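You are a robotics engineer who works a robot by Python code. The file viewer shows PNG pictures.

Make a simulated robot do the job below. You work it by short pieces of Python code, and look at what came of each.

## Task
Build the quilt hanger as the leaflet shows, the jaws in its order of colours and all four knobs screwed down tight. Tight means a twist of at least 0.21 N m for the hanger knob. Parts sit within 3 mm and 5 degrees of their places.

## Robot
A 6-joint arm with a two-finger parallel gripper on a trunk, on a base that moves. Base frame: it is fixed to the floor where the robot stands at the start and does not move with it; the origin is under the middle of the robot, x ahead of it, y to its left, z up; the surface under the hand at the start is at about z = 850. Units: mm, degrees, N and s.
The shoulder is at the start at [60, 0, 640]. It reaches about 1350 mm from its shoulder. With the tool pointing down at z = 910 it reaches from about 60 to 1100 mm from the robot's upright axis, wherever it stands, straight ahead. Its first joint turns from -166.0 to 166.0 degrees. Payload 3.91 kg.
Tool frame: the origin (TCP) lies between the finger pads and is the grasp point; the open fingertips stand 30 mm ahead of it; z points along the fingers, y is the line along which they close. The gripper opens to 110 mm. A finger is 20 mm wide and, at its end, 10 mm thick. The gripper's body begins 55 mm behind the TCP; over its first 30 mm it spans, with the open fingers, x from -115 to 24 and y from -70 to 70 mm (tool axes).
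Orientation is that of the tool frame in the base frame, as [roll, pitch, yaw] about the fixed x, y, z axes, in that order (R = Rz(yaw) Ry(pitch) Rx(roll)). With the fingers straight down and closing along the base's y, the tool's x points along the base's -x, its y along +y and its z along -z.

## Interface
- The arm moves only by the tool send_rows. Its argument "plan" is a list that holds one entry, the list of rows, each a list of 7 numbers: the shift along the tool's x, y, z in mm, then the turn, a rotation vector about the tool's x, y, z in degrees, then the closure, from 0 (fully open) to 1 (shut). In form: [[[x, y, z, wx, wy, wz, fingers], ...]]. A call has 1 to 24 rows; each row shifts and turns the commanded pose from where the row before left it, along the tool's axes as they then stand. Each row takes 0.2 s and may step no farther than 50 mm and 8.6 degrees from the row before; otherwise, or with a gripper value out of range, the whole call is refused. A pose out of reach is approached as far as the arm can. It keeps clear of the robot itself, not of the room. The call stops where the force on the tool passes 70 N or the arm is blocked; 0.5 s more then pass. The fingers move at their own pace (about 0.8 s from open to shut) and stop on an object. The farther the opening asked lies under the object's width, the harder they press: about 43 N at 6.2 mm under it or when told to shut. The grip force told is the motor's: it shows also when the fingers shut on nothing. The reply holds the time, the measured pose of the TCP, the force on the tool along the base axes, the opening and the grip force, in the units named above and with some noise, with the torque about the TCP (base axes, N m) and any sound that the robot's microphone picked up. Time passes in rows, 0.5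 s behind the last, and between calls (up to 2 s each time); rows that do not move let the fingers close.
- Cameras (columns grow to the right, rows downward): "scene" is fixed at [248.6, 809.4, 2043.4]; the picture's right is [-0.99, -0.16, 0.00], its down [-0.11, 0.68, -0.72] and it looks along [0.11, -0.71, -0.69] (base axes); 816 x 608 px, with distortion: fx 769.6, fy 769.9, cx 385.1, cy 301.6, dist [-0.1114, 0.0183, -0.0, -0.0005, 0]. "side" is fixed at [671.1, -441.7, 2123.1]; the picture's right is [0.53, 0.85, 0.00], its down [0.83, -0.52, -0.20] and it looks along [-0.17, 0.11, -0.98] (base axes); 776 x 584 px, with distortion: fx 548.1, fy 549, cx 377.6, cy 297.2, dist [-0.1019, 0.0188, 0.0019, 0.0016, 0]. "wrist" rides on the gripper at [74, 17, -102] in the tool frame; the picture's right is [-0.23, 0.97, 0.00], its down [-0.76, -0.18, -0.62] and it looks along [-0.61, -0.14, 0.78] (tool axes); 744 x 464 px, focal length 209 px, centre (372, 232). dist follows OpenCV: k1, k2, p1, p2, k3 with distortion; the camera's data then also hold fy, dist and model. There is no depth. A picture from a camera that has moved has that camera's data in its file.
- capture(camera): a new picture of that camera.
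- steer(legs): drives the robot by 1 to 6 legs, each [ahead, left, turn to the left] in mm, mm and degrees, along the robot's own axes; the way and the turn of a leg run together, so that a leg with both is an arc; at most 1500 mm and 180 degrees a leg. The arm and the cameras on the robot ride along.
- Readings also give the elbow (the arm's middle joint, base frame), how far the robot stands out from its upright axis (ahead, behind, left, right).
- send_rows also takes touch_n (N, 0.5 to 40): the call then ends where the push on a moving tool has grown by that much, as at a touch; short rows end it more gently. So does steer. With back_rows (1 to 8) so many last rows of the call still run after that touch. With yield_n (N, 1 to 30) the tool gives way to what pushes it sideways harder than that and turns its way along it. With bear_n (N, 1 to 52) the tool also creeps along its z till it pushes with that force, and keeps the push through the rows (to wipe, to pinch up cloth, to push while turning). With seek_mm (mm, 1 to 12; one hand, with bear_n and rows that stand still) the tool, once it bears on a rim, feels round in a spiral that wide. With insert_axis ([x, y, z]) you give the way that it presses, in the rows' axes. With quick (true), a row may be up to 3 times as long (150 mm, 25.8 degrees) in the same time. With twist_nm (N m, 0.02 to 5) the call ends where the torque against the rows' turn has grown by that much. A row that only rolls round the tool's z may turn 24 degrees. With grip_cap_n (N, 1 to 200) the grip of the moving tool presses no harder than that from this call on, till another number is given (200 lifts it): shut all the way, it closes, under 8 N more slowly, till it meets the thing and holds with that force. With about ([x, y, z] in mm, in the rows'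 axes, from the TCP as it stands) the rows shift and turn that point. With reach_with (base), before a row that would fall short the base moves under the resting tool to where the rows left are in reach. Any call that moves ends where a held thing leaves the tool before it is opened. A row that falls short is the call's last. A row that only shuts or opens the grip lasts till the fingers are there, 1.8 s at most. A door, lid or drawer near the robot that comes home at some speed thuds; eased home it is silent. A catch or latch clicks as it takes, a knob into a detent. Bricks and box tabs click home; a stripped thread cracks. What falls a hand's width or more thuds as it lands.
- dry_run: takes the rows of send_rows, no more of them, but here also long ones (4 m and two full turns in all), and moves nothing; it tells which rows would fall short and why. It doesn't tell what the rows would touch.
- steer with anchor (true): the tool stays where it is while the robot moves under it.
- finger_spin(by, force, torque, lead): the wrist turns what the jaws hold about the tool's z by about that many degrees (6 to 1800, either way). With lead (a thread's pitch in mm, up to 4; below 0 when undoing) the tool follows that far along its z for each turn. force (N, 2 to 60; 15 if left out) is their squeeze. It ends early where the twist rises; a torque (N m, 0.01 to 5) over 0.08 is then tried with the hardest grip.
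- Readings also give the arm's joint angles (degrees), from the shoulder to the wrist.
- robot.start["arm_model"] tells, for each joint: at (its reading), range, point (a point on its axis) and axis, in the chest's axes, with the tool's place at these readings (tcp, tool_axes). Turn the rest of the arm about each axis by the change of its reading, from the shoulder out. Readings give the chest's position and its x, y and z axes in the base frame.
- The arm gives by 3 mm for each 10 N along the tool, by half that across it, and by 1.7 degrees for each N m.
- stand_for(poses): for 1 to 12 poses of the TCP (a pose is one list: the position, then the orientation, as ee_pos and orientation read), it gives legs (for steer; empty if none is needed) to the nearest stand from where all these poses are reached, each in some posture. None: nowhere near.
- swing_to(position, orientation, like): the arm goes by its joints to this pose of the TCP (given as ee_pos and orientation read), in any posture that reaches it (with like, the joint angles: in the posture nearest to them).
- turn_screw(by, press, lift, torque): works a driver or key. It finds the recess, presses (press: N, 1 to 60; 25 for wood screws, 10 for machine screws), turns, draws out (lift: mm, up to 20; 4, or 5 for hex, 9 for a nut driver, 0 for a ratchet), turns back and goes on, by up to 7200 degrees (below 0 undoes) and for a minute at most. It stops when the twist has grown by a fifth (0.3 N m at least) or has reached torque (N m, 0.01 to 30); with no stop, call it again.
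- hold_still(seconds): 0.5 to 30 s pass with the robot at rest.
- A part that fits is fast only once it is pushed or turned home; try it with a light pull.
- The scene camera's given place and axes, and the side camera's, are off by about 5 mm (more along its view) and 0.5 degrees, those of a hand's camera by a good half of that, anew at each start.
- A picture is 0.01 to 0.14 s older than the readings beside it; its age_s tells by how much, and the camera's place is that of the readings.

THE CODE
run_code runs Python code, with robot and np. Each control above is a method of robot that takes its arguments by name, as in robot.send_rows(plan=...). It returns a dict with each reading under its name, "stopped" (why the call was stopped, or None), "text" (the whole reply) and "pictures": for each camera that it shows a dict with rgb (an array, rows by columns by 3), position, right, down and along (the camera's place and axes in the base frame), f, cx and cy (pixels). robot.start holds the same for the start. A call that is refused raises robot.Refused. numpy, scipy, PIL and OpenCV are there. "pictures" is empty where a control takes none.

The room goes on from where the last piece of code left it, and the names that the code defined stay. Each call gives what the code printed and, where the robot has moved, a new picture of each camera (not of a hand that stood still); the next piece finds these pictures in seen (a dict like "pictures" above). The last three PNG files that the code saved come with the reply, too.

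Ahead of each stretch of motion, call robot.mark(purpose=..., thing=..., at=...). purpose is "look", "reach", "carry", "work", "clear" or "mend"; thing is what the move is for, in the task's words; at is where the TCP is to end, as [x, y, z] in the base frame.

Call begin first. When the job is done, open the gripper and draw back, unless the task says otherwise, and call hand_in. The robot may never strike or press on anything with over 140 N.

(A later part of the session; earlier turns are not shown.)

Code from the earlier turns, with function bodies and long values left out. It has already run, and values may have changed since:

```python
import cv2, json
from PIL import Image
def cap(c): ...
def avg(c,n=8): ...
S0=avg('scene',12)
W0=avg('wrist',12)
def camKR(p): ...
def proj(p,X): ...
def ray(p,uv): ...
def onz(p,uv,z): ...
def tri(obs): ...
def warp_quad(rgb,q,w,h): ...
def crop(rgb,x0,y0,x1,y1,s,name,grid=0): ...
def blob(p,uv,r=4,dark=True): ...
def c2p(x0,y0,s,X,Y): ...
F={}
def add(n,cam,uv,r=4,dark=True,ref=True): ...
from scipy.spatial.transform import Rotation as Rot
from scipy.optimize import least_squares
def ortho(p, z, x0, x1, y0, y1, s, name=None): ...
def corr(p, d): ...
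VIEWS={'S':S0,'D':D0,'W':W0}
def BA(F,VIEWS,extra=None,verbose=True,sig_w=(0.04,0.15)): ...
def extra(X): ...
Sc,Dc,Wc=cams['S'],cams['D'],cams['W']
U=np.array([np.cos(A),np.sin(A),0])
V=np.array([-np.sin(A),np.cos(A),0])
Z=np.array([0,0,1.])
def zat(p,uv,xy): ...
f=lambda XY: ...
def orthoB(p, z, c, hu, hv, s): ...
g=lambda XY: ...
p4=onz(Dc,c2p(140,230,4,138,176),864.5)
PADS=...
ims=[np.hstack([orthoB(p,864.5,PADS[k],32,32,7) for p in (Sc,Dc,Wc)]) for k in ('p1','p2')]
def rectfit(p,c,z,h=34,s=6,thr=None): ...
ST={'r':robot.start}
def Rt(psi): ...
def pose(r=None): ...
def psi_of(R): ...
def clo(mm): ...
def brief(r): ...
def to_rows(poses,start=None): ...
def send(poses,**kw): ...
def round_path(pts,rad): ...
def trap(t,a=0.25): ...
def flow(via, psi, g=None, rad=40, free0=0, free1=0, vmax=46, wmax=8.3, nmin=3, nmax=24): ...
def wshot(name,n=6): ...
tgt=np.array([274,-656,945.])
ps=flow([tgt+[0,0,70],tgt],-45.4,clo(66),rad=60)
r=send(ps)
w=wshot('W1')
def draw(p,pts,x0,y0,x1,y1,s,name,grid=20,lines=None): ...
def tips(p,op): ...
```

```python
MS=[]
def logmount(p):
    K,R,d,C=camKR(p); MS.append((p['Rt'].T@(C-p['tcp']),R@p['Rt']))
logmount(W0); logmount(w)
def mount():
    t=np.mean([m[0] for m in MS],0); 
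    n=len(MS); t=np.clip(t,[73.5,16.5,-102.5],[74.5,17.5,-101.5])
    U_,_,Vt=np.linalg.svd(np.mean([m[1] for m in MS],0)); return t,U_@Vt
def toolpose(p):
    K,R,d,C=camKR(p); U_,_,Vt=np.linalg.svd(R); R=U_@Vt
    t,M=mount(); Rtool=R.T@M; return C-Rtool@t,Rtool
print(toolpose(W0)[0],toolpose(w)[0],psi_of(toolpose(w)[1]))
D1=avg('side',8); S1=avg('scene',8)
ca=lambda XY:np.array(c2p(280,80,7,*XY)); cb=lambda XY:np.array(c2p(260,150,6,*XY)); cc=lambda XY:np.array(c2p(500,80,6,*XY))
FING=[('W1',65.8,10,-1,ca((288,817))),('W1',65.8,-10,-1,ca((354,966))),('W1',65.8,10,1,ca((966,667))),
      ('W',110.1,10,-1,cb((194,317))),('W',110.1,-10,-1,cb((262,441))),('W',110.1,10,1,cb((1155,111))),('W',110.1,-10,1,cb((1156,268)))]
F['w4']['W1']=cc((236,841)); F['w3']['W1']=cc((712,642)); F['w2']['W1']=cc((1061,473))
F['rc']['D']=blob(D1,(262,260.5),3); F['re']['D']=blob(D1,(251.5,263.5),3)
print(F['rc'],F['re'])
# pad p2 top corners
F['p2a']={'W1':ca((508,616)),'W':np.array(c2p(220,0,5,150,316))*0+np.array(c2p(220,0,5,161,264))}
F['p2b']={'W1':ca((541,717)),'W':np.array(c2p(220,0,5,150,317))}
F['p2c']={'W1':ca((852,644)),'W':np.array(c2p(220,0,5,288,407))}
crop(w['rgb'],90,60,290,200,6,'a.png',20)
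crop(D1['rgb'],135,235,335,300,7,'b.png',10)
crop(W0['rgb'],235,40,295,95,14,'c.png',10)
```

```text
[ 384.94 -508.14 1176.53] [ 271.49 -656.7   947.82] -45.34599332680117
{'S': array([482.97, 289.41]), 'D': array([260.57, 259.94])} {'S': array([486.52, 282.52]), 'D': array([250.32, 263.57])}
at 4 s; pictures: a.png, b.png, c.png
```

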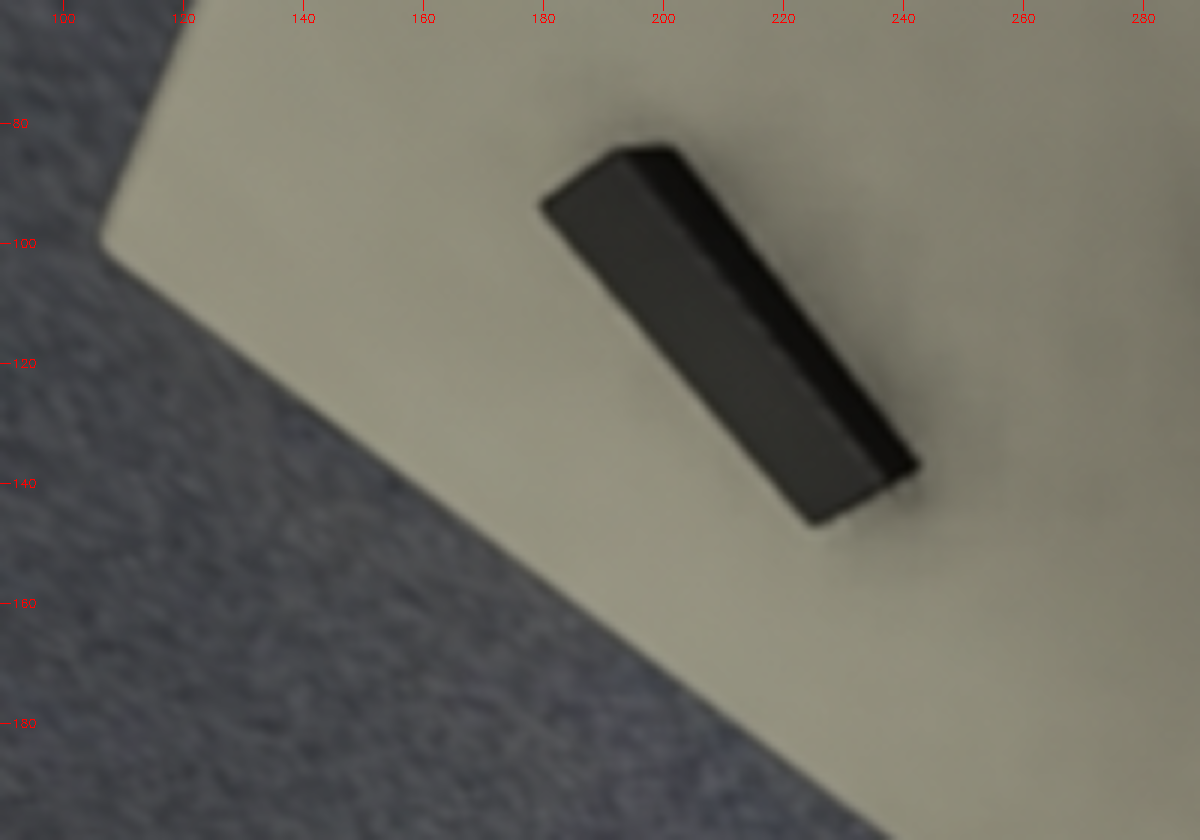

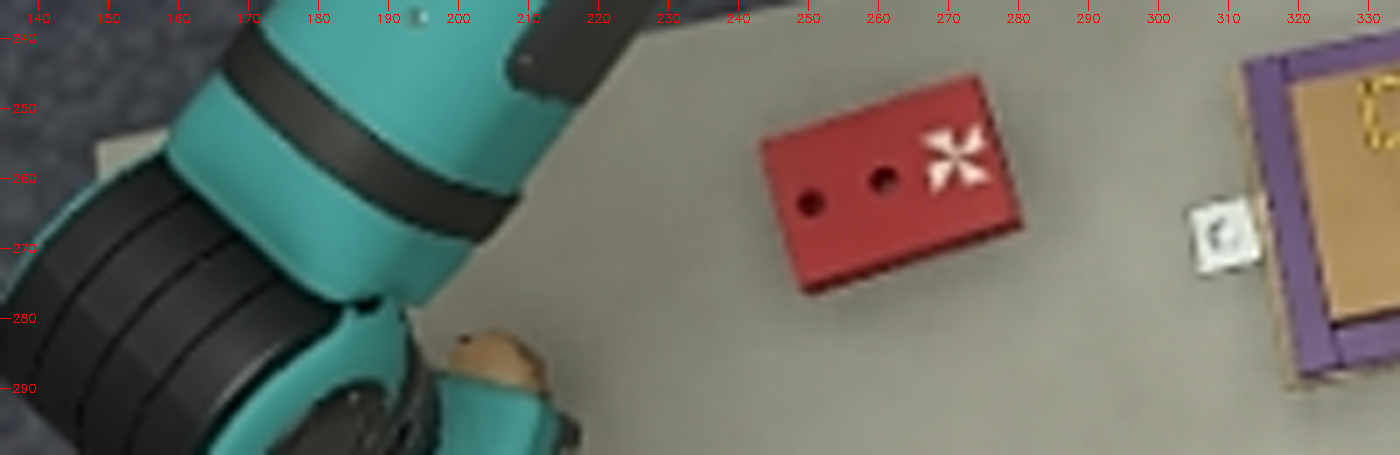

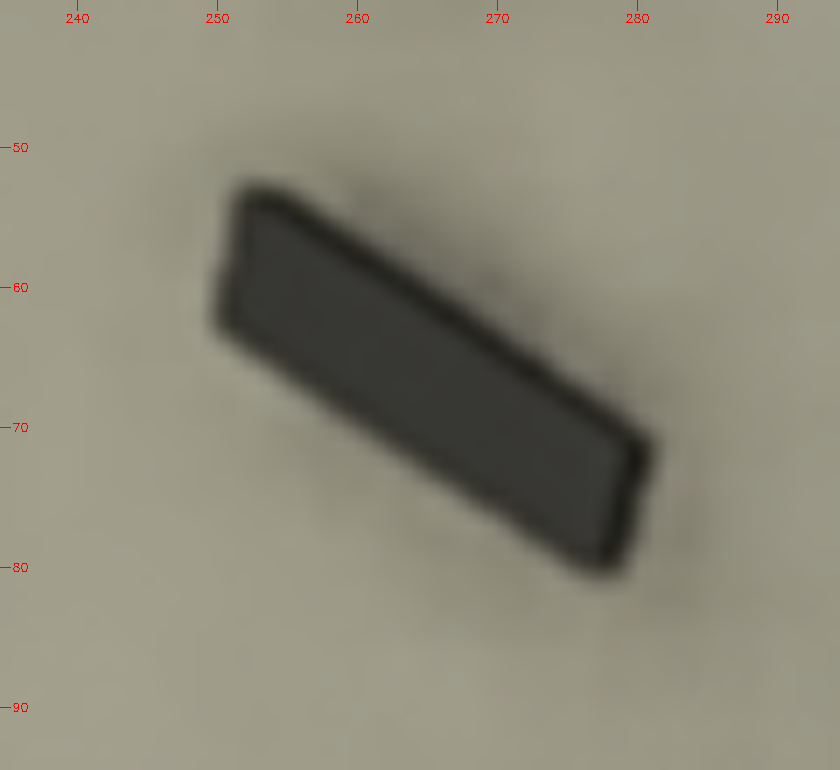

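```python
F['p2a']['W']=np.array([251.3,52.3]); F['p2b']['W']=np.array([249.4,62.8]); F['p2c']['W']=np.array([277.0,81.3])
F['tcorner']={'W1':np.array([105.5,100.3]),'D':np.array([148.0,254.7])}
def BA(F,VIEWS,extra=None,verbose=True,sig_w=(0.02,0.1),show=None):
    names=[n for n in F if len(F[n])>=2]
    wv=[v for v in VIEWS if v[0]=='W' and any(v in F[n] for n in names)]
    X0=np.array([tri([(VIEWS[c],F[n][c]) for c in F[n]])[0] for n in names])
    TP={v:toolpose(VIEWS[v]) for v in VIEWS if v[0]=='W'}
    NB=22
    def unpack(x):
        cams={'S':corr(VIEWS['S'],x[0:6]),'D':corr(VIEWS['D'],x[6:12])}
        for i,v in enumerate(wv): cams[v]=corr(VIEWS[v],x[12:18]+x[NB+6*i:NB+6+6*i])
        return cams,dict(zip(names,x[NB+6*len(wv):].reshape(-1,3)))
    def res(x):
        cams,X=unpack(x); r=[]
        for v in cams:
            ns=[n for n in names if v in F[n]]
            if ns:
                e=proj(cams[v],[X[n] for n in ns])-np.array([F[n][v] for n in ns])
                r+=list((e/(0.35 if v[0]=='W' else 0.2)).ravel())
        r+=list(x[0:3]/0.35)+list(x[3:6]/[4,4,7])+list(x[6:9]/0.35)+list(x[9:12]/[4,4,7])+list(x[12:15]/0.25)+list(x[15:18]/[2.5,2.5,4])
        for i in range(len(wv)): r+=list(x[NB+6*i:NB+3+6*i]/sig_w[0])+list(x[NB+3+6*i:NB+6+6*i]/sig_w[1])
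        # fingers: half width, gap, length, x offset
        r+=[x[18]/0.7,x[19]/0.7,x[20]/1.0,x[21]/0.3]
        for v,op,fx,s,uv in FING:
            c=corr(VIEWS[v],x[12:18]); t,Rr=TP[v]
            r+=list((proj(c,t+Rr@np.array([np.sign(fx)*(10+x[18])+x[21],s*(op/2+x[19]),30+x[20]]))[0]-uv)/0.5)
        if extra: r+=extra(X)
        return np.array(r)
    x0=np.concatenate([np.zeros(NB+6*len(wv)),X0.ravel()])
    s=least_squares(res,x0,loss='soft_l1',f_scale=2)
    cams,X=unpack(s.x)
    if verbose:
        cov=np.linalg.inv(s.jac.T@s.jac); sd=np.sqrt(np.diag(cov))
        print('S',s.x[:6],'D',s.x[6:12],'\nW',s.x[12:18],'sd',sd[12:18],'fing',s.x[18:22],'cost',round(s.cost,1),len(s.fun)-len(s.x))
        for i,n in enumerate(names):
            if show is None or n in show: print(n,X[n],sd[NB+6*len(wv)+3*i:NB+6*len(wv)+3*i+3].round(1),{c:round(float(np.linalg.norm(proj(cams[c],X[n])[0]-F[n][c])),1) for c in F[n]})
    ST['he']=s.x[12:18].copy()
    return cams,X,s
cams,X,sol=BA(F,VIEWS,extra)
Sc,Dc,Wc=cams['S'],cams['D'],cams['W']
```

```text
S [-0.18 -0.12  0.48  2.33  1.92  4.75] D [-0.04  0.05  0.25  1.91  0.62  3.85] 
W [ 0.22  0.11 -0.03  1.7   0.37  1.6 ] sd [0.12 0.11 0.08 0.33 0.73 1.31] fing [-0.35  1.28 -0.27  0.1 ] cost 11.6 87
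h1 [480.94   0.42 875.64] [1.5 1.3 1.9] {'S': 0.1, 'D': 0.1, 'W': 0.1}
h2 [ 439.16 -111.7   875.67] [1.3 1.  1.9] {'S': 0.0, 'D': 0.0, 'W': 0.1}
h3 [ 397.02 -223.82  875.68] [1.1 0.8 1.9] {'S': 0.0, 'D': 0.0, 'W': 0.1}
h4 [ 355.27 -335.8   875.69] [1.  0.6 1.9] {'S': 0.1, 'D': 0.0, 'W': 0.1}
yc [565.84 -87.43 867.65] [1.5 1.2 1.9] {'D': 0.0, 'W': 0.2, 'S': 0.1}
ye [588.54 -99.62 867.64] [1.6 1.2 1.9] {'D': 0.1, 'W': 0.1, 'S': 0.1}
tc [668.24  -5.84 867.66] [1.8 1.4 1.9] {'D': 0.1, 'W': 0.1, 'S': 0.1}
te [644.33   4.21 867.63] [1.8 1.4 1.9] {'D': 0.1, 'W': 0.2, 'S': 0.1}
bc [674.47 126.88 867.63] [2.  1.7 1.9] {'D': 0.0, 'W': 0.1, 'S': 0.0}
be [648.58 128.67 867.65] [1.9 1.7 1.9] {'D': 0.1, 'W': 0.1, 'S': 0.0}
w1 [ 506.95 -469.78  867.42] [1.1 0.7 1.7] {'W': 0.1, 'D': 0.0, 'S': 0.1}
w2 [ 491.33 -509.19  867.49] [1.1 0.6 1.7] {'W': 0.2, 'D': 0.1, 'S': 0.1, 'W1': 0.2}
w3 [ 479.45 -547.86  867.41] [1.1 0.6 1.7] {'W': 0.1, 'D': 0.0, 'S': 0.1, 'W1': 0.1}
w4 [ 451.79 -609.81  867.41] [1.  0.6 1.7] {'W': 0.1, 'D': 0.0, 'S': 0.1, 'W1': 0.1}
rc [ 227.55 -492.49  867.66] [0.8 0.7 1.9] {'S': 0.1, 'D': 0.1}
re [ 221.66 -517.58  867.62] [0.8 0.7 1.9] {'S': 0.1, 'D': 0.1}
tabR [ 302.6  -402.49  855.36] [0.9 0.5 2. ] {'W': 0.1, 'D': 0.2, 'S': 0.1}
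p2a [ 256.35 -665.86  860.74] [0.6 1.5 3.7] {'W1': 0.2, 'W': 0.3}
p2b [ 266.82 -675.55  861.99] [0.7 1.5 3.4] {'W1': 0.2, 'W': 0.4}
p2c [ 297.62 -645.37  860.57] [0.9 1.  2.8] {'W1': 0.1, 'W': 0.1}
tcorner [  61.35 -724.24  851.99] [1.8 1.3 2.3] {'W1': 0.1, 'D': 0.1}
at 4 s; pictures: none, as the robot has not moved
```

```python
from scipy.ndimage import map_coordinates, gaussian_filter1d
def wc(p): return corr(p,ST['he'])
def box(c,ang,L,Wd,z0,z1):
    a=np.radians(ang); e1=np.array([np.cos(a),np.sin(a),0]); e2=np.array([-np.sin(a),np.cos(a),0])
    return np.array([[c[0],c[1],z]+s1*L/2*e1+s2*Wd/2*e2 for z in (z0,z1) for s1,s2 in ((1,1),(-1,1),(-1,-1),(1,-1))])
def circ(c,r,z,n=36):
    t=np.linspace(0,2*np.pi,n,endpoint=False); return np.stack([c[0]+r*np.cos(t),c[1]+r*np.sin(t),np.full(n,z)],1)
def hull(uv):
    idx=cv2.convexHull(uv.astype(np.float32),returnPoints=False).ravel(); return idx
def edgepts(p,poly,rng=3,step=1.5,chan=None,sign=0,mask=None,ming=3):
    # poly: Nx2 closed convex polygon. returns points, normals
    img=p['rgb'].astype(np.float32); cen=poly.mean(0)
    cl=np.vstack([poly,poly[:1]]); seg=np.diff(cl,axis=0); ln=np.linalg.norm(seg,axis=1); cs=np.concatenate([[0],np.cumsum(ln)])
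    out=[]; ts=np.arange(-rng-1,rng+1.01,0.25)
    for s in np.arange(step/2,cs[-1],step):
        i=np.searchsorted(cs,s)-1; f=(s-cs[i])/ln[i]
        if ln[i]>6 and (f*ln[i]<1.5 or (1-f)*ln[i]<1.5): continue
        q=cl[i]+f*seg[i]; n=np.array([seg[i][1],-seg[i][0]])/ln[i]
        if n@(q-cen)<0: n=-n
        if mask is not None and not mask(q,n): continue
        xy=q+ts[:,None]*n
        if xy[:,0].min()<1 or xy[:,1].min()<1 or xy[:,0].max()>img.shape[1]-2 or xy[:,1].max()>img.shape[0]-2: continue
        pr=np.stack([map_coordinates(img[...,k],[xy[:,1],xy[:,0]],order=1) for k in range(3)],1)
        gr=gaussian_filter1d(pr,2.5,axis=0,order=1)*4
        gm=np.linalg.norm(gr,axis=1) if chan is None else (gr@np.array(chan))*(sign or 1)
        if chan is not None and sign==0: gm=np.abs(gm)
        k=np.argmax(gm[4:-4])+4
        if gm[k]<ming or k in (4,len(ts)-5): continue
        dk=0.5*(gm[k-1]-gm[k+1])/(gm[k-1]-2*gm[k]+gm[k+1]-1e-9)
        out.append(q+(ts[k]+dk*0.25)*n)
    return np.array(out).reshape(-1,2)
def pdist(pts,poly):
    a=poly; b=np.roll(poly,-1,0); d=b-a; cen=poly.mean(0)
    n=np.stack([d[:,1],-d[:,0]],1)/(np.linalg.norm(d,axis=1)[:,None]+1e-12); n*=np.sign(((a+b)/2-cen)[:,0]*n[:,0]+((a+b)/2-cen)[:,1]*n[:,1])[:,None]
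    return (((pts[:,None,:]-a[None])*n[None]).sum(2)).max(1)
def fitshape(items,x0,sig,rngs=(5,3,2,1.5),show=None,s=8):
    # items: list of (cam, model(x)->3D pts, kwargs)
    x=np.array(x0,float); x0=x.copy(); sig=np.array(sig,float)
    def poly(p,m,x):
        uv=proj(p,m(x)); return uv[hull(uv)]
    for rg in rngs:
        E=[edgepts(p,poly(p,m,x),rg,**kw) for p,m,kw in items]
        def res(x):
            return np.concatenate([pdist(e,poly(p,m,x))/0.4 for (p,m,kw),e in zip(items,E) if len(e)]+[(x-x0)/sig])
        so=least_squares(res,x,loss='cauchy',f_scale=1.5,diff_step=None,x_scale=1.0); x=so.x
    rr=so.fun[:-len(x)]*0.4; print('fit',x,'n',len(rr),'med|r| %.2f'%np.median(np.abs(rr)),'inl %.2f'%np.mean(np.abs(rr)<0.7))
    if show:
        tiles=[]; done=[]
        for p,_,_ in items:
            if any(p is q for q in done): continue
            done.append(p); its=[(m,e) for (q,m,kw),e in zip(items,E) if q is p]
            al=np.vstack([poly(p,m,x) for m,e in its]); x0_,y0_=np.maximum(al.min(0).astype(int)-14,0); x1_,y1_=al.max(0).astype(int)+15
            sub=np.ascontiguousarray(p['rgb'][y0_:y1_,x0_:x1_]); sc=min(700/sub.shape[0],900/sub.shape[1])
            sub=(255*(sub/255.)**0.75).astype(np.uint8)
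            im=cv2.resize(sub,None,fx=sc,fy=sc,interpolation=cv2.INTER_CUBIC)
            T=lambda uv:((np.atleast_2d(uv)-[x0_,y0_]+0.5)*sc-0.5)*16
            for m,e in its:
                cv2.polylines(im,[T(poly(p,m,x)).round().astype(np.int32)],True,(0,255,0),1,cv2.LINE_AA,4)
                for q in e: cv2.circle(im,tuple(int(v) for v in T(q)[0]),20,(255,0,255),-1,cv2.LINE_AA,4)
            tiles.append(im)
        H=max(t.shape[0] for t in tiles); Image.fromarray(np.hstack([np.pad(t,((0,H-t.shape[0]),(0,0),(0,0))) for t in tiles])).save(show)
    return x
DK=dict(chan=[1/3,1/3,1/3],sign=1)
m=lambda x:box(x[:2],x[2],x[3],x[4],x[5],x[5]+x[6])
x=fitshape([(wc(w),m,DK),(Wc,m,DK),(Sc,m,DK)],[276.5,-656,44.6,44,15,853,10],[5,5,5,2,2,3,2],show='a.png')
x4=fitshape([(wc(w),m,DK),(Dc,m,DK)],[142,-689,146.5,44,15,853,10],[5,5,5,2,2,3,2],show='b.png')
```

```text
fit [ 276.46 -654.91   44.75   42.89   14.69  852.96   10.63] n 160 med|r| 0.09 inl 0.96
fit [ 141.47 -688.13  145.3    42.59   14.21  854.52   10.79] n 142 med|r| 0.06 inl 1.00
at 4 s; pictures: b.png
```

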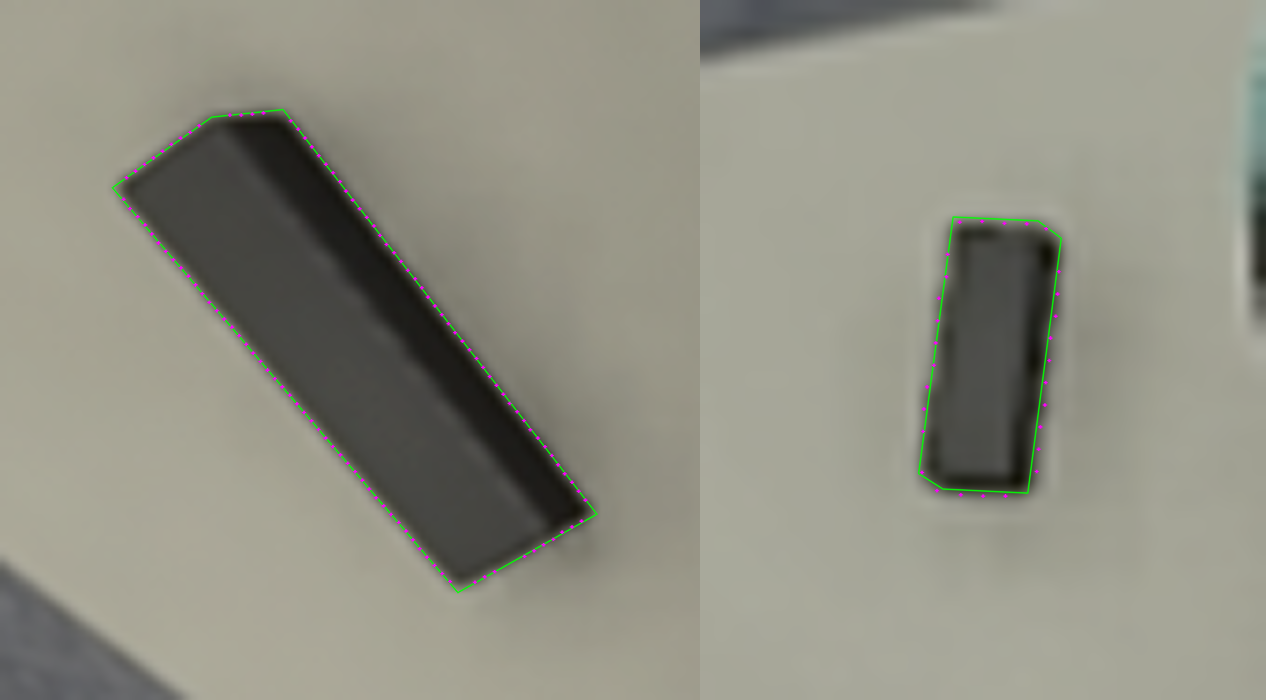

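```python
def rawpose(r): return np.array(r['ee_pos'],float),Rot.from_euler('xyz',r['orientation'],degrees=True).as_matrix()
def sync(r):
    ST['r']=r; p=cap('wrist'); p['tcp'],p['Rt']=rawpose(r); logmount(p); ST['cam']=p
    ps=psi_of(pose()[1]); ref=ST.get('psi_goal',ST['psi']); ST['psi']=ref+(ps-ref+180)%360-180
def pose(r=None):
    if r is not None: return rawpose(r)
    return toolpose(ST['cam'])
ST['cam']=w
def tilt():
    return Rot.from_matrix(pose()[1]@Rt(ST['psi']).T).as_rotvec(degrees=True)[:2]
def brief(r):
    p,R=pose()
    print('t',r['t'],'ee',r['ee_pos'],'cam->tcp',p,'psi %.2f'%ST['psi'],'tilt',tilt(),'\n   F',r['contact_force'],'T',r['ft_torque'],'open',r['opening'],'grip',r['grip_force'],'j7',r['joint angles'][-1],'stopped',r['stopped'])
    known=('t:','ee_pos','orientation','contact_force','ft_torque','opening','grip_force','joint angles','elbow','robot x','stands out','chest','joints allow')
    for l in r['text'].split('\n'):
        if not l.startswith(known): print('   >',l)
def send(poses,**kw):
    rows=to_rows(poses)
    r=robot.send_rows(plan=[rows],**kw); ST['g']=rows[-1][6]
    sync(r); brief(r); print('   aim err',pose()[0]-poses[-1][0]); return r
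def wshot(name,n=6):
    p=avg('wrist',n); VIEWS[name]=p; return p
def grip(poses,mm):
    q,Q,g=poses[-1]; return poses+[(q,Q,clo(mm))]
tgt=np.array([276.5,-654.9,887.5])
ps=flow([tgt+[0,0,25],tgt],-45.25,clo(58),rad=15,vmax=18)
print(len(ps))
robot.mark(purpose='reach',thing='pad',at=tgt.tolist())
r=send(grip(ps+[ps[-1]],38),)
w=wshot('W2')
draw(wc(w),[],280,120,480,260,7,'a.png',lines=[box([276.46,-654.91],44.75,42.5,14.3,853,863.5)[[0,1,2,3,0,4,5,6,7,4]]]);
```

```text
6
t 5.8 ee [277.3, -654.8, 885.7] cam->tcp [ 277.36 -655.3   887.13] psi -45.35 tilt [-0.05 -0.1 ] 
   F [-0.6, -0.3, 0.1] T [-0.02, -0.02, 0.03] open 42.9 grip 33.6 j7 -26.4 stopped None
   > mean force: [-0.08, 0.18, 0.19]
   aim err [ 0.86 -0.4  -0.37]
at 6 s; pictures: scene, wrist, side, a.png
```

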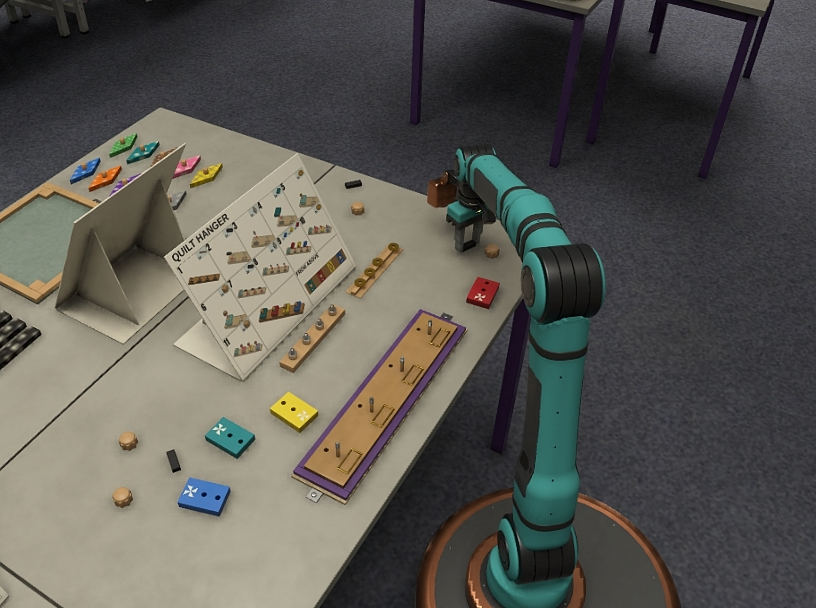

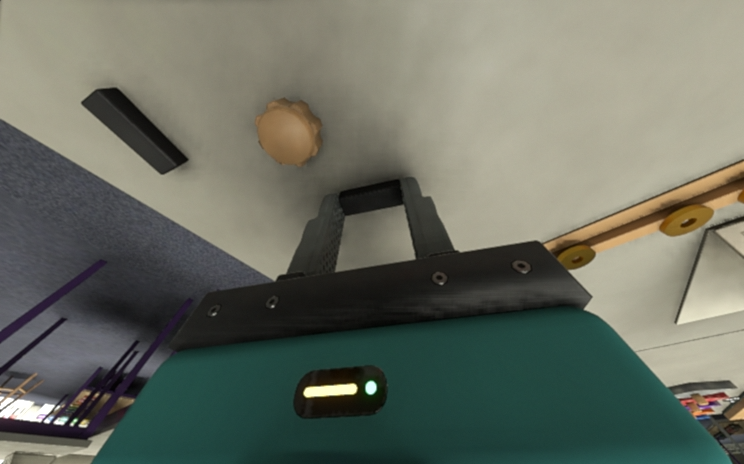

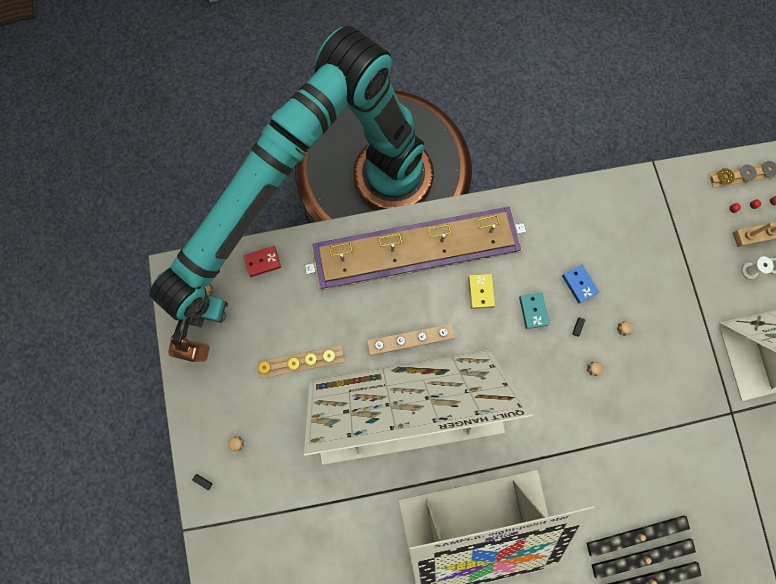

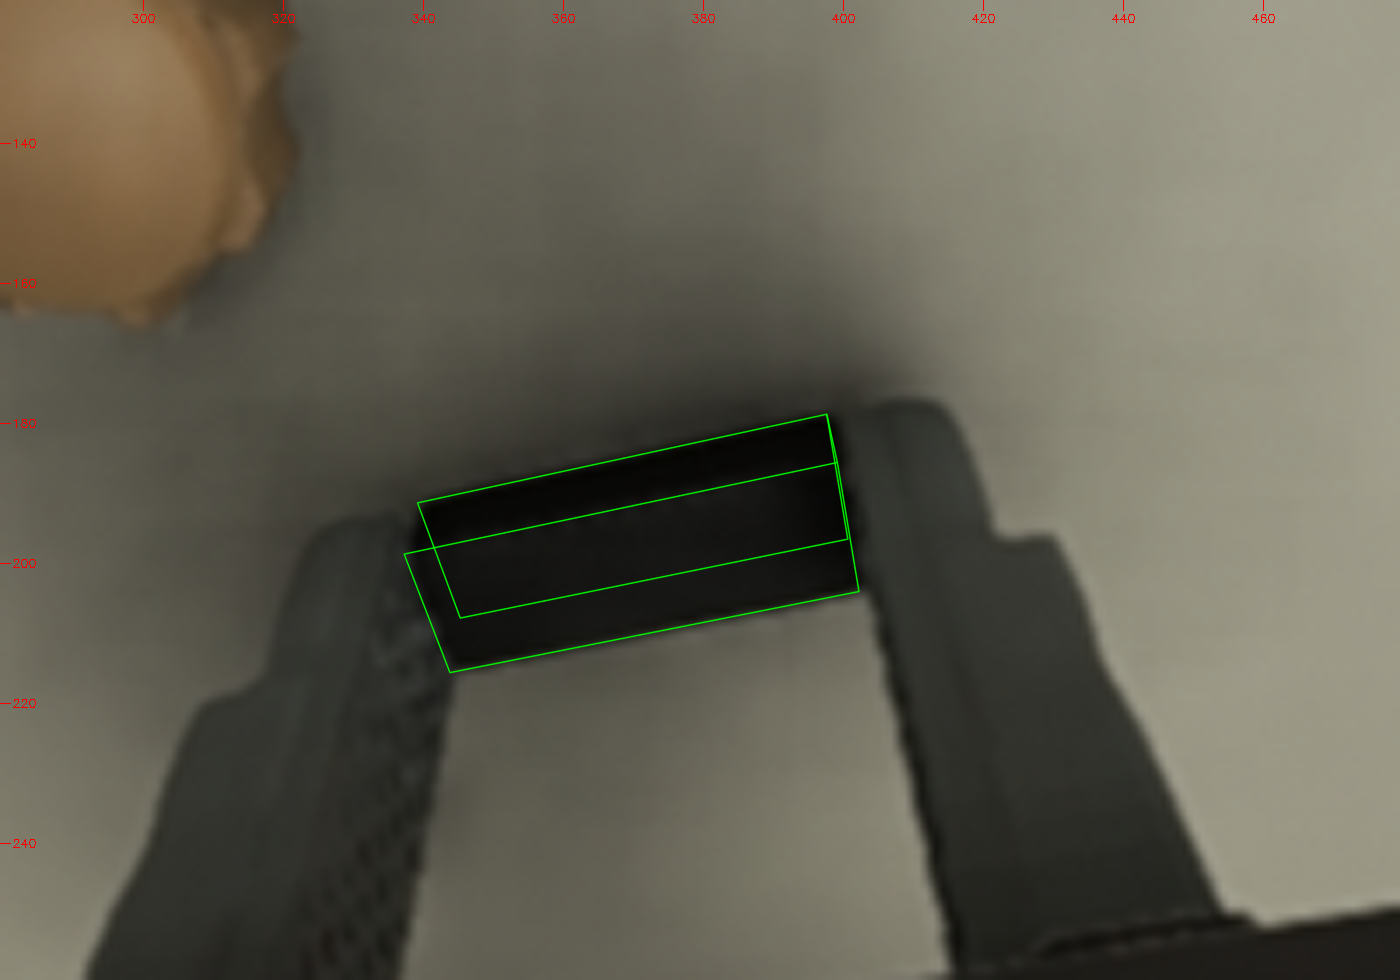

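```python
def setbar():
    global U,V,PSI,ZB,H
    hs=np.array([X['h%d'%i] for i in (1,2,3,4)]); d=hs[0]-hs[3]; a=np.arctan2(d[1],d[0])-np.pi/2
    U=np.array([np.cos(a),np.sin(a),0]); V=np.array([-np.sin(a),np.cos(a),0]); PSI=np.degrees(a); ZB=hs[:,2].mean(); H={i+1:hs[i] for i in range(4)}
    print('PSI',PSI,'ZB',ZB)
setbar()
def at(p,z): return np.array([p[0],p[1],z])
def hop(tgt,psi,g=None,zfly=980,free0=20,free1=10,rad=45,**kw):
    p=pose()[0]
    return flow([at(p,zfly),at(tgt,zfly),tgt],psi,g,rad=rad,free0=free0,free1=free1,**kw)
p,R=pose(); held=R.T@(np.array([276.46,-654.91,853])-p); print(held)
fr=H[1]-51*U
tgt=at(fr,ZB+20)-Rt(PSI)@held
ps=hop(tgt,PSI); print(len(ps))
robot.mark(purpose='carry',thing='pad',at=(tgt-[0,0,20]).tolist())
r=send(ps)
w=wshot('W3')
def frame_lines(c):
    return [box(c,PSI+90,L,Wd,z,z)[[0,1,2,3,0]] for L,Wd,z in ((46,18,ZB+3),(51,23,ZB+3))]
draw(wc(w),[H[1],H[1]-26*U,H[1]-26*U+38*Z,H[2],H[2]-26*U],280,110,600,270,4.5,'a.png',lines=frame_lines(fr)+frame_lines(H[2]-51*U));
```

```text
PSI -20.494261567185784 ZB 875.6706046456451
[ 0.97 -0.39 34.13]
21
t 11.1 ee [434.8, 19.2, 928.3] cam->tcp [434.55  19.92 929.49] psi -20.65 tilt [-0.22 -0.12] 
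   F [0.2, 0.1, 0.0] T [0.0, 0.02, 0.02] open 42.9 grip 33.2 j7 23.7 stopped None
   aim err [ 0.34  1.61 -0.3 ]
at 11 s; pictures: scene, wrist, side, a.png
```

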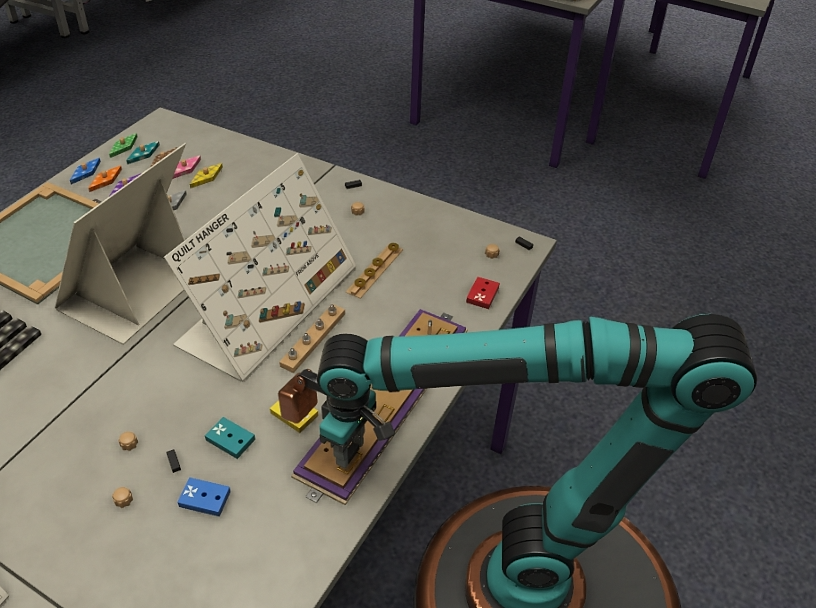

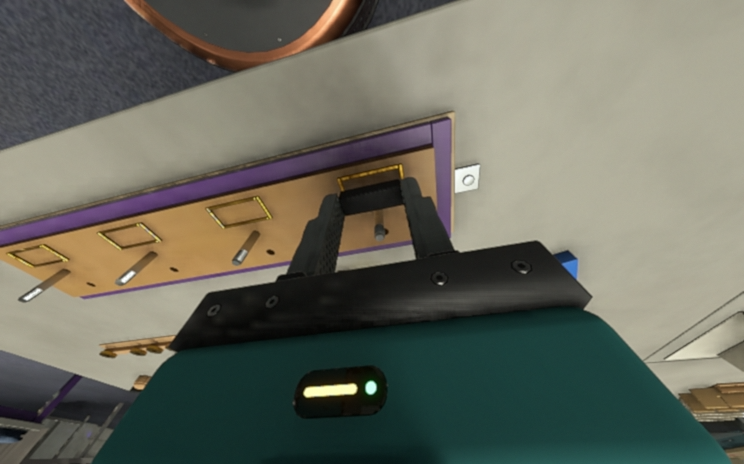

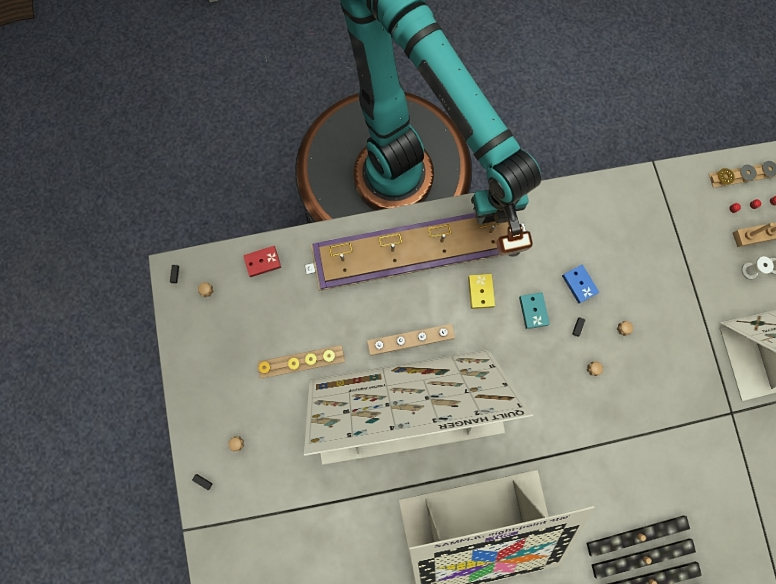

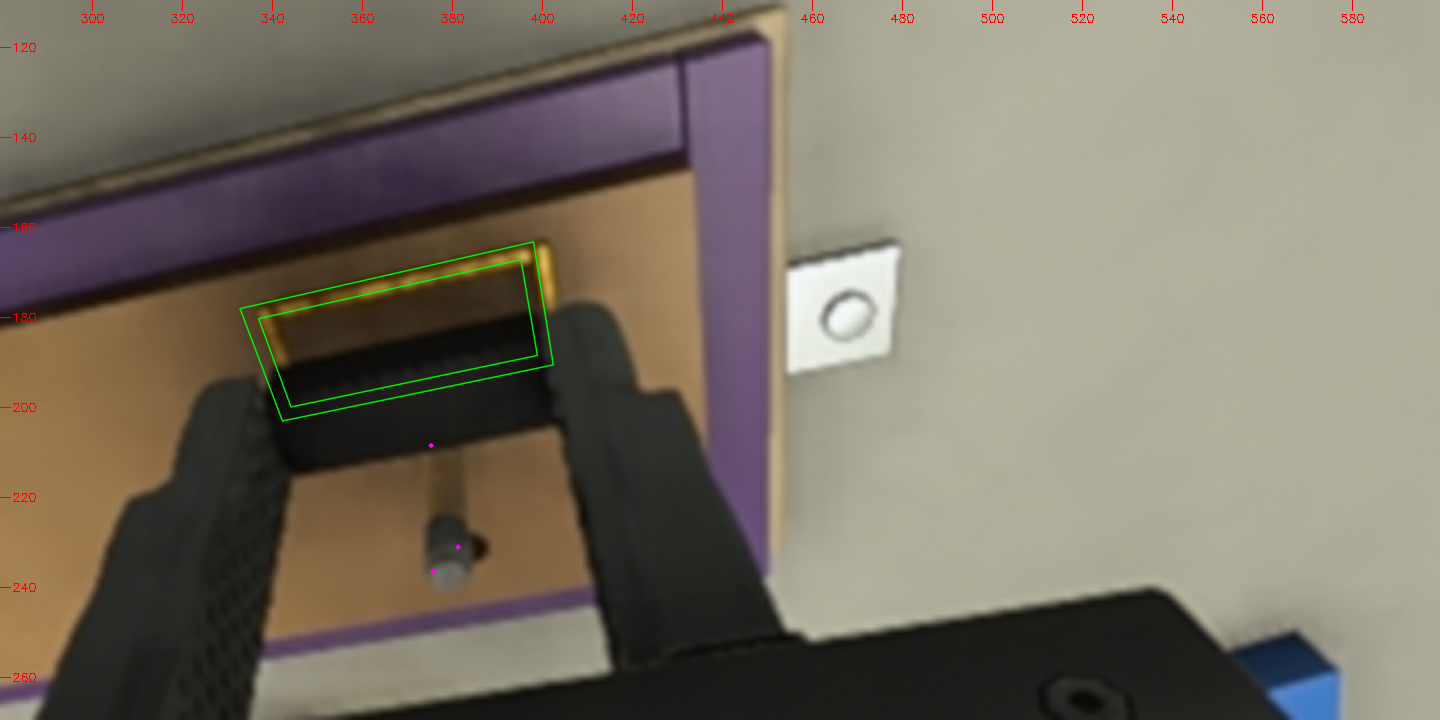

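```python
crop(w['rgb'],0,185,300,310,5,'a.png',20)
crop(w['rgb'],325,150,415,250,11,'b.png',10)
crop(VIEWS['W2']['rgb'],540,170,744,290,7,'c.png',20)
```

```text
at 11 s; pictures: a.png, b.png, c.png
```

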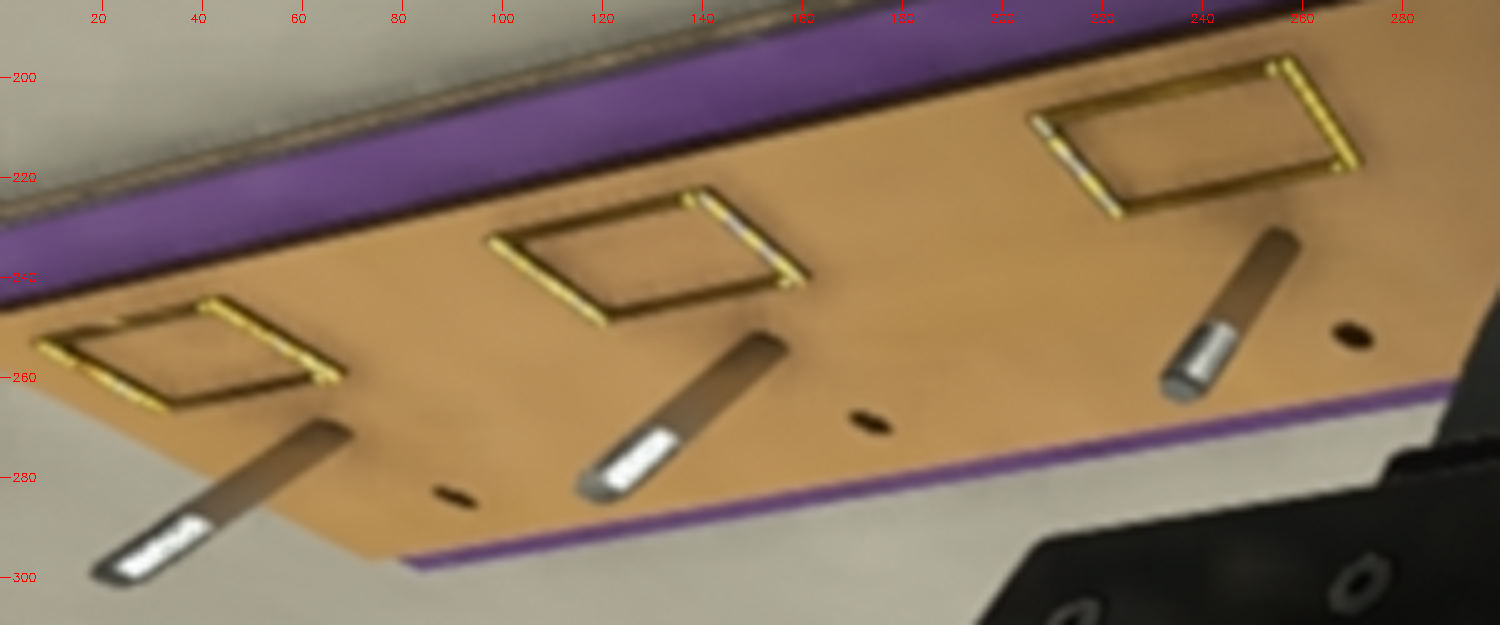

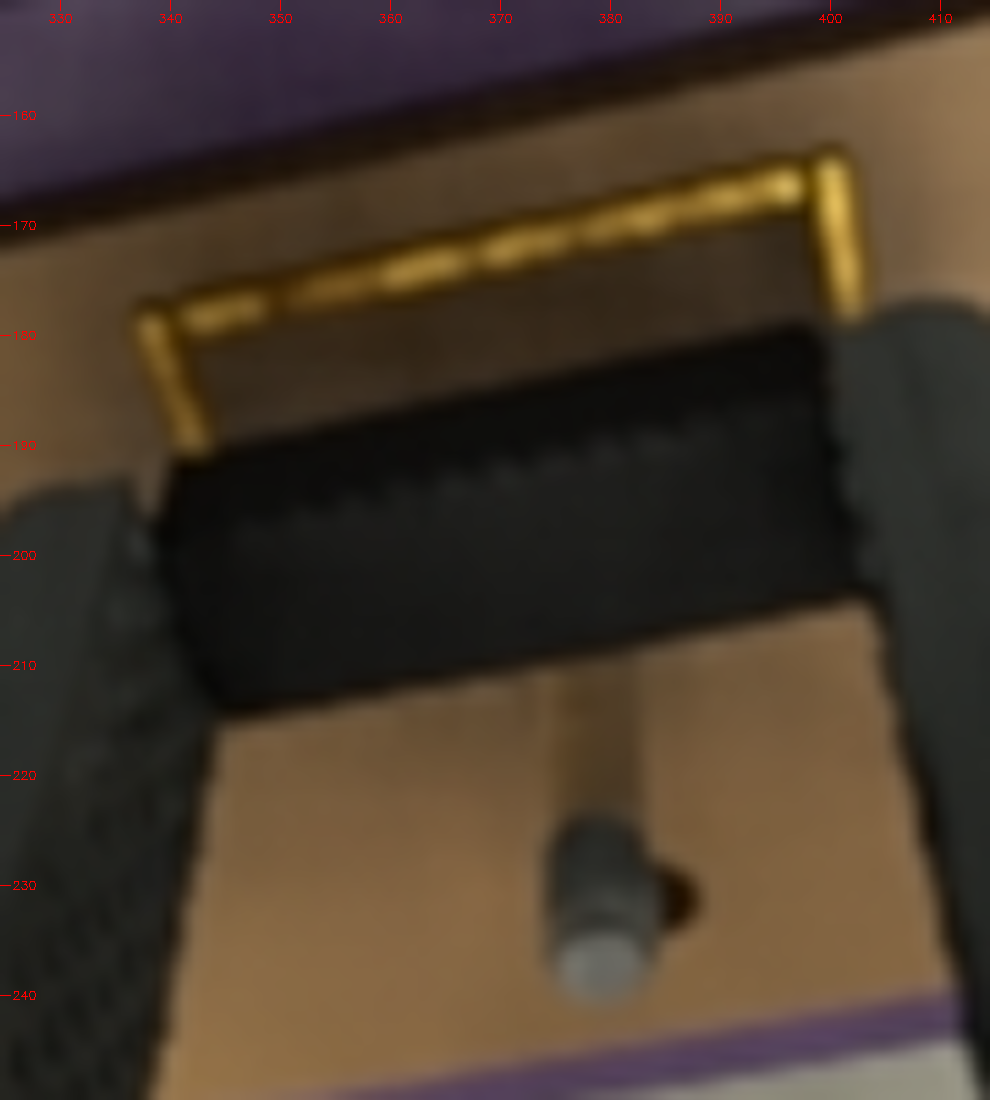

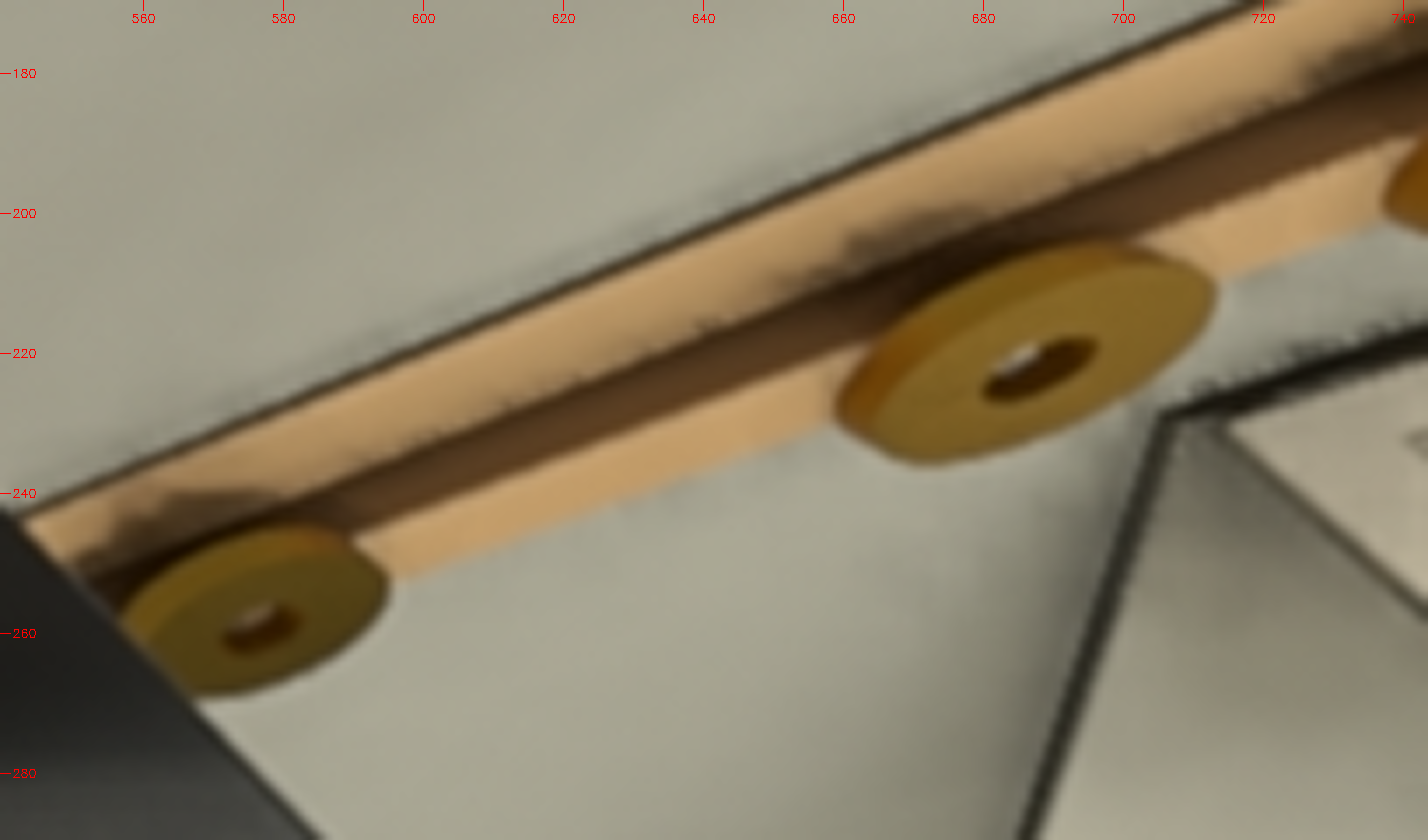

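```python
W3=VIEWS['W3']
ca=lambda XY:np.array(c2p(0,185,5,*XY)); cb=lambda XY:np.array(c2p(325,150,11,*XY)); cc=lambda XY:np.array(c2p(540,170,7,*XY))
F['h2']['W3']=blob(W3,ca((1352,336)),7); F['h3']['W3']=blob(W3,ca((871,422)),7); F['h4']['W3']=blob(W3,ca((455,497)),7)
F['h1']['W3']=cb((654,898))
F['w4']['W2']=cc((261,629)); F['w3']['W2']=cc((1040,370))
F['tabL']={'W3':np.array(c2p(280,110,4.5,848,316)),'S':np.array(c2p(100,380,6,1283,689)),'D':np.array(c2p(350,190,5,855,190))}
F['s1']={'W3':cb((601,964)),'S':np.array(g((316,846))),'D':np.array(c2p(350,190,5,719,181))}
F['s2']={'W3':ca((1182,391)),'S':np.array(g((504,597))),'D':np.array(c2p(350,190,5,470,229)),'W':np.array(c2p(400,0,4,1040,298))}
F['s3']={'W3':ca((598,490)),'S':np.array(g((673,376))),'D':np.array(c2p(350,190,5,214,275)),'W':np.array(c2p(400,0,4,728,242))}
F['s4']={'W3':ca((112,577)),'S':np.array(g((826,174))),'W':np.array(c2p(400,0,4,392,183))}
cams,X,sol=BA(F,VIEWS,extra)
print(sol.x[22:22+24].reshape(-1,6))
setbar()
for i in (1,2,3,4): print((X['s%d'%i]-H[i])@U,(X['s%d'%i]-H[i])@V,X['s%d'%i][2]-ZB)
```

```text
S [-0.08 -0.21  0.51 -1.2  -0.96 -1.65] D [-0.05 -0.07  0.21  0.5   1.35 -0.65] 
W [ 0.36  0.03 -0.13  1.33 -0.19  1.32] sd [0.08 0.04 0.03 0.19 0.69 1.2 ] fing [-0.32  1.38 -0.02  0.19] cost 29.8 118
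h1 [482.39   2.26 875.56] [0.5 0.4 1.3] {'S': 0.1, 'D': 0.1, 'W': 0.1, 'W3': 0.2}
h2 [ 440.31 -110.38  875.56] [0.5 0.4 1.3] {'S': 0.1, 'D': 0.1, 'W': 0.1, 'W3': 0.2}
h3 [ 397.96 -222.87  875.55] [0.5 0.4 1.3] {'S': 0.1, 'D': 0.1, 'W': 0.1, 'W3': 0.2}
h4 [ 355.89 -335.21  875.56] [0.6 0.4 1.3] {'S': 0.2, 'D': 0.1, 'W': 0.0, 'W3': 0.3}
yc [567.49 -85.99 867.93] [0.6 0.5 1.4] {'D': 0.0, 'W': 0.2, 'S': 0.1}
ye [590.25 -98.22 867.92] [0.6 0.5 1.4] {'D': 0.1, 'W': 0.2, 'S': 0.1}
tc [670.31  -4.09 867.95] [0.6 0.5 1.4] {'D': 0.1, 'W': 0.0, 'S': 0.0}
te [646.33   5.99 867.92] [0.6 0.5 1.4] {'D': 0.1, 'W': 0.1, 'S': 0.1}
bc [676.69 129.14 867.94] [0.6 0.6 1.4] {'D': 0.1, 'W': 0.1, 'S': 0.0}
be [650.7  130.93 867.96] [0.6 0.6 1.4] {'D': 0.1, 'W': 0.1, 'S': 0.1}
w1 [ 508.05 -469.64  867.06] [0.7 0.5 1.4] {'W': 0.1, 'D': 0.1, 'S': 0.1}
w2 [ 492.37 -508.96  867.16] [0.7 0.4 1.4] {'W': 0.1, 'D': 0.2, 'S': 0.2, 'W1': 0.3}
w3 [ 480.42 -547.88  867.05] [0.7 0.4 1.4] {'W': 0.1, 'D': 0.1, 'S': 0.1, 'W1': 0.2, 'W2': 0.1}
w4 [ 452.52 -610.18  867.  ] [0.7 0.5 1.4] {'W': 0.2, 'D': 0.1, 'S': 0.1, 'W1': 0.3, 'W2': 0.4}
rc [ 227.78 -492.14  867.95] [0.7 0.6 1.4] {'S': 0.1, 'D': 0.1}
re [ 221.86 -517.28  867.91] [0.7 0.6 1.4] {'S': 0.2, 'D': 0.2}
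tabR [ 303.18 -402.03  855.39] [0.6 0.5 1.4] {'W': 0.1, 'D': 0.2, 'S': 0.2}
p2a [ 256.53 -666.79  857.85] [0.6 1.3 3.3] {'W1': 0.3, 'W': 0.5}
p2b [ 267.08 -676.42  859.63] [0.6 1.3 3. ] {'W1': 0.4, 'W': 0.7}
p2c [ 298.12 -645.8   858.7 ] [0.8 0.8 2.5] {'W1': 0.0, 'W': 0.1}
tcorner [  60.53 -724.56  850.69] [1.6 1.1 2.1] {'W1': 0.1, 'D': 0.1}
tabL [486.95  88.18 856.97] [0.6 0.4 1.4] {'W3': 0.3, 'S': 0.1, 'D': 0.3}
s1 [457.9   11.58 913.87] [0.5 0.4 1.4] {'W3': 0.2, 'S': 0.2, 'D': 0.0}
s2 [ 415.96 -101.22  913.66] [0.5 0.4 1.3] {'W3': 0.3, 'S': 0.2, 'D': 0.3, 'W': 0.7}
s3 [ 373.3  -213.35  913.27] [0.5 0.4 1.3] {'W3': 0.1, 'S': 0.1, 'D': 0.2, 'W': 0.1}
s4 [ 331.24 -325.86  913.52] [0.6 0.5 1.3] {'W3': 0.3, 'S': 0.4, 'W': 0.3}
[[ 0.01  0.   -0.   -0.02  0.05 -0.03]
 [-0.    0.02 -0.   -0.04 -0.03  0.05]
 [ 0.   -0.01  0.    0.05  0.   -0.06]
 [-0.   -0.01  0.   -0.02 -0.03  0.03]]
PSI -20.5487927322895 ZB 875.5598564934907
-26.20469941844755 0.1301421224839881 38.31410144963809
-26.01170252778762 0.027793858640810715 38.10485280108833
-26.436613438294383 0.26379044205523244 37.708291074892486
-26.365435043882755 0.10118162179132205 37.95646293807579
at 11 s; pictures: none, as the robot has not moved
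```

```python
Sc,Dc,Wc=cams['S'],cams['D'],cams['W']; c3=cams['W3']
def uv_(P,i): d=np.array(P)-H[i]; return np.array([d@U,d@V,d[2]]).round(1)
for z in (2,3):
    print(z,[uv_(onz(c3,q,ZB+z),1) for q in (cb((152,322)),cb((830,168)))])
    print(z,[uv_(onz(c3,ca(q),ZB+z),2) for q in ((1037,120),(1286,63),(1353,163),(1120,211))])
p,R=pose()
def tbox(x,L=43,Wd=14.4,Hh=10.5):
    b=box([0,0],90+x[3],L,Wd,0,1); b[:4,2]=x[2]; b[4:,2]=x[2]-Hh; b[:,0]+=x[0]; b[:,1]+=x[1]; return p+b@R.T
mk=lambda q,n: abs(n[1])>0.8
xh=fitshape([(c3,tbox,dict(chan=[1/3]*3,sign=1,mask=mk,ming=2))],[0.97,0,34.1,0],[2,0.1,0.3,2],rngs=(2,1.5),show='a.png')
im=orthoB(c3,ZB+2.5,H[2]-51*U,22,36,12); Image.fromarray(im).save('b.png')
```

```text
2 [array([-61.5, -24.1,   2. ]), array([-61.5,  24.5,   2. ])]
2 [array([-61.5, -23.9,   2. ]), array([-61.6,  24.6,   2. ]), array([-40.8,  24.7,   2. ]), array([-40.9, -23.1,   2. ])]
3 [array([-61.9, -23.9,   3. ]), array([-61.9,  24.4,   3. ])]
3 [array([-61.9, -22.8,   3. ]), array([-62. ,  25.3,   3. ]), array([-41.3,  25.5,   3. ]), array([-41.4, -22.1,   3. ])]
fit [ 2.52 -0.   31.94 -0.02] n 78 med|r| 0.09 inl 1.00
at 11 s; pictures: a.png, b.png
```

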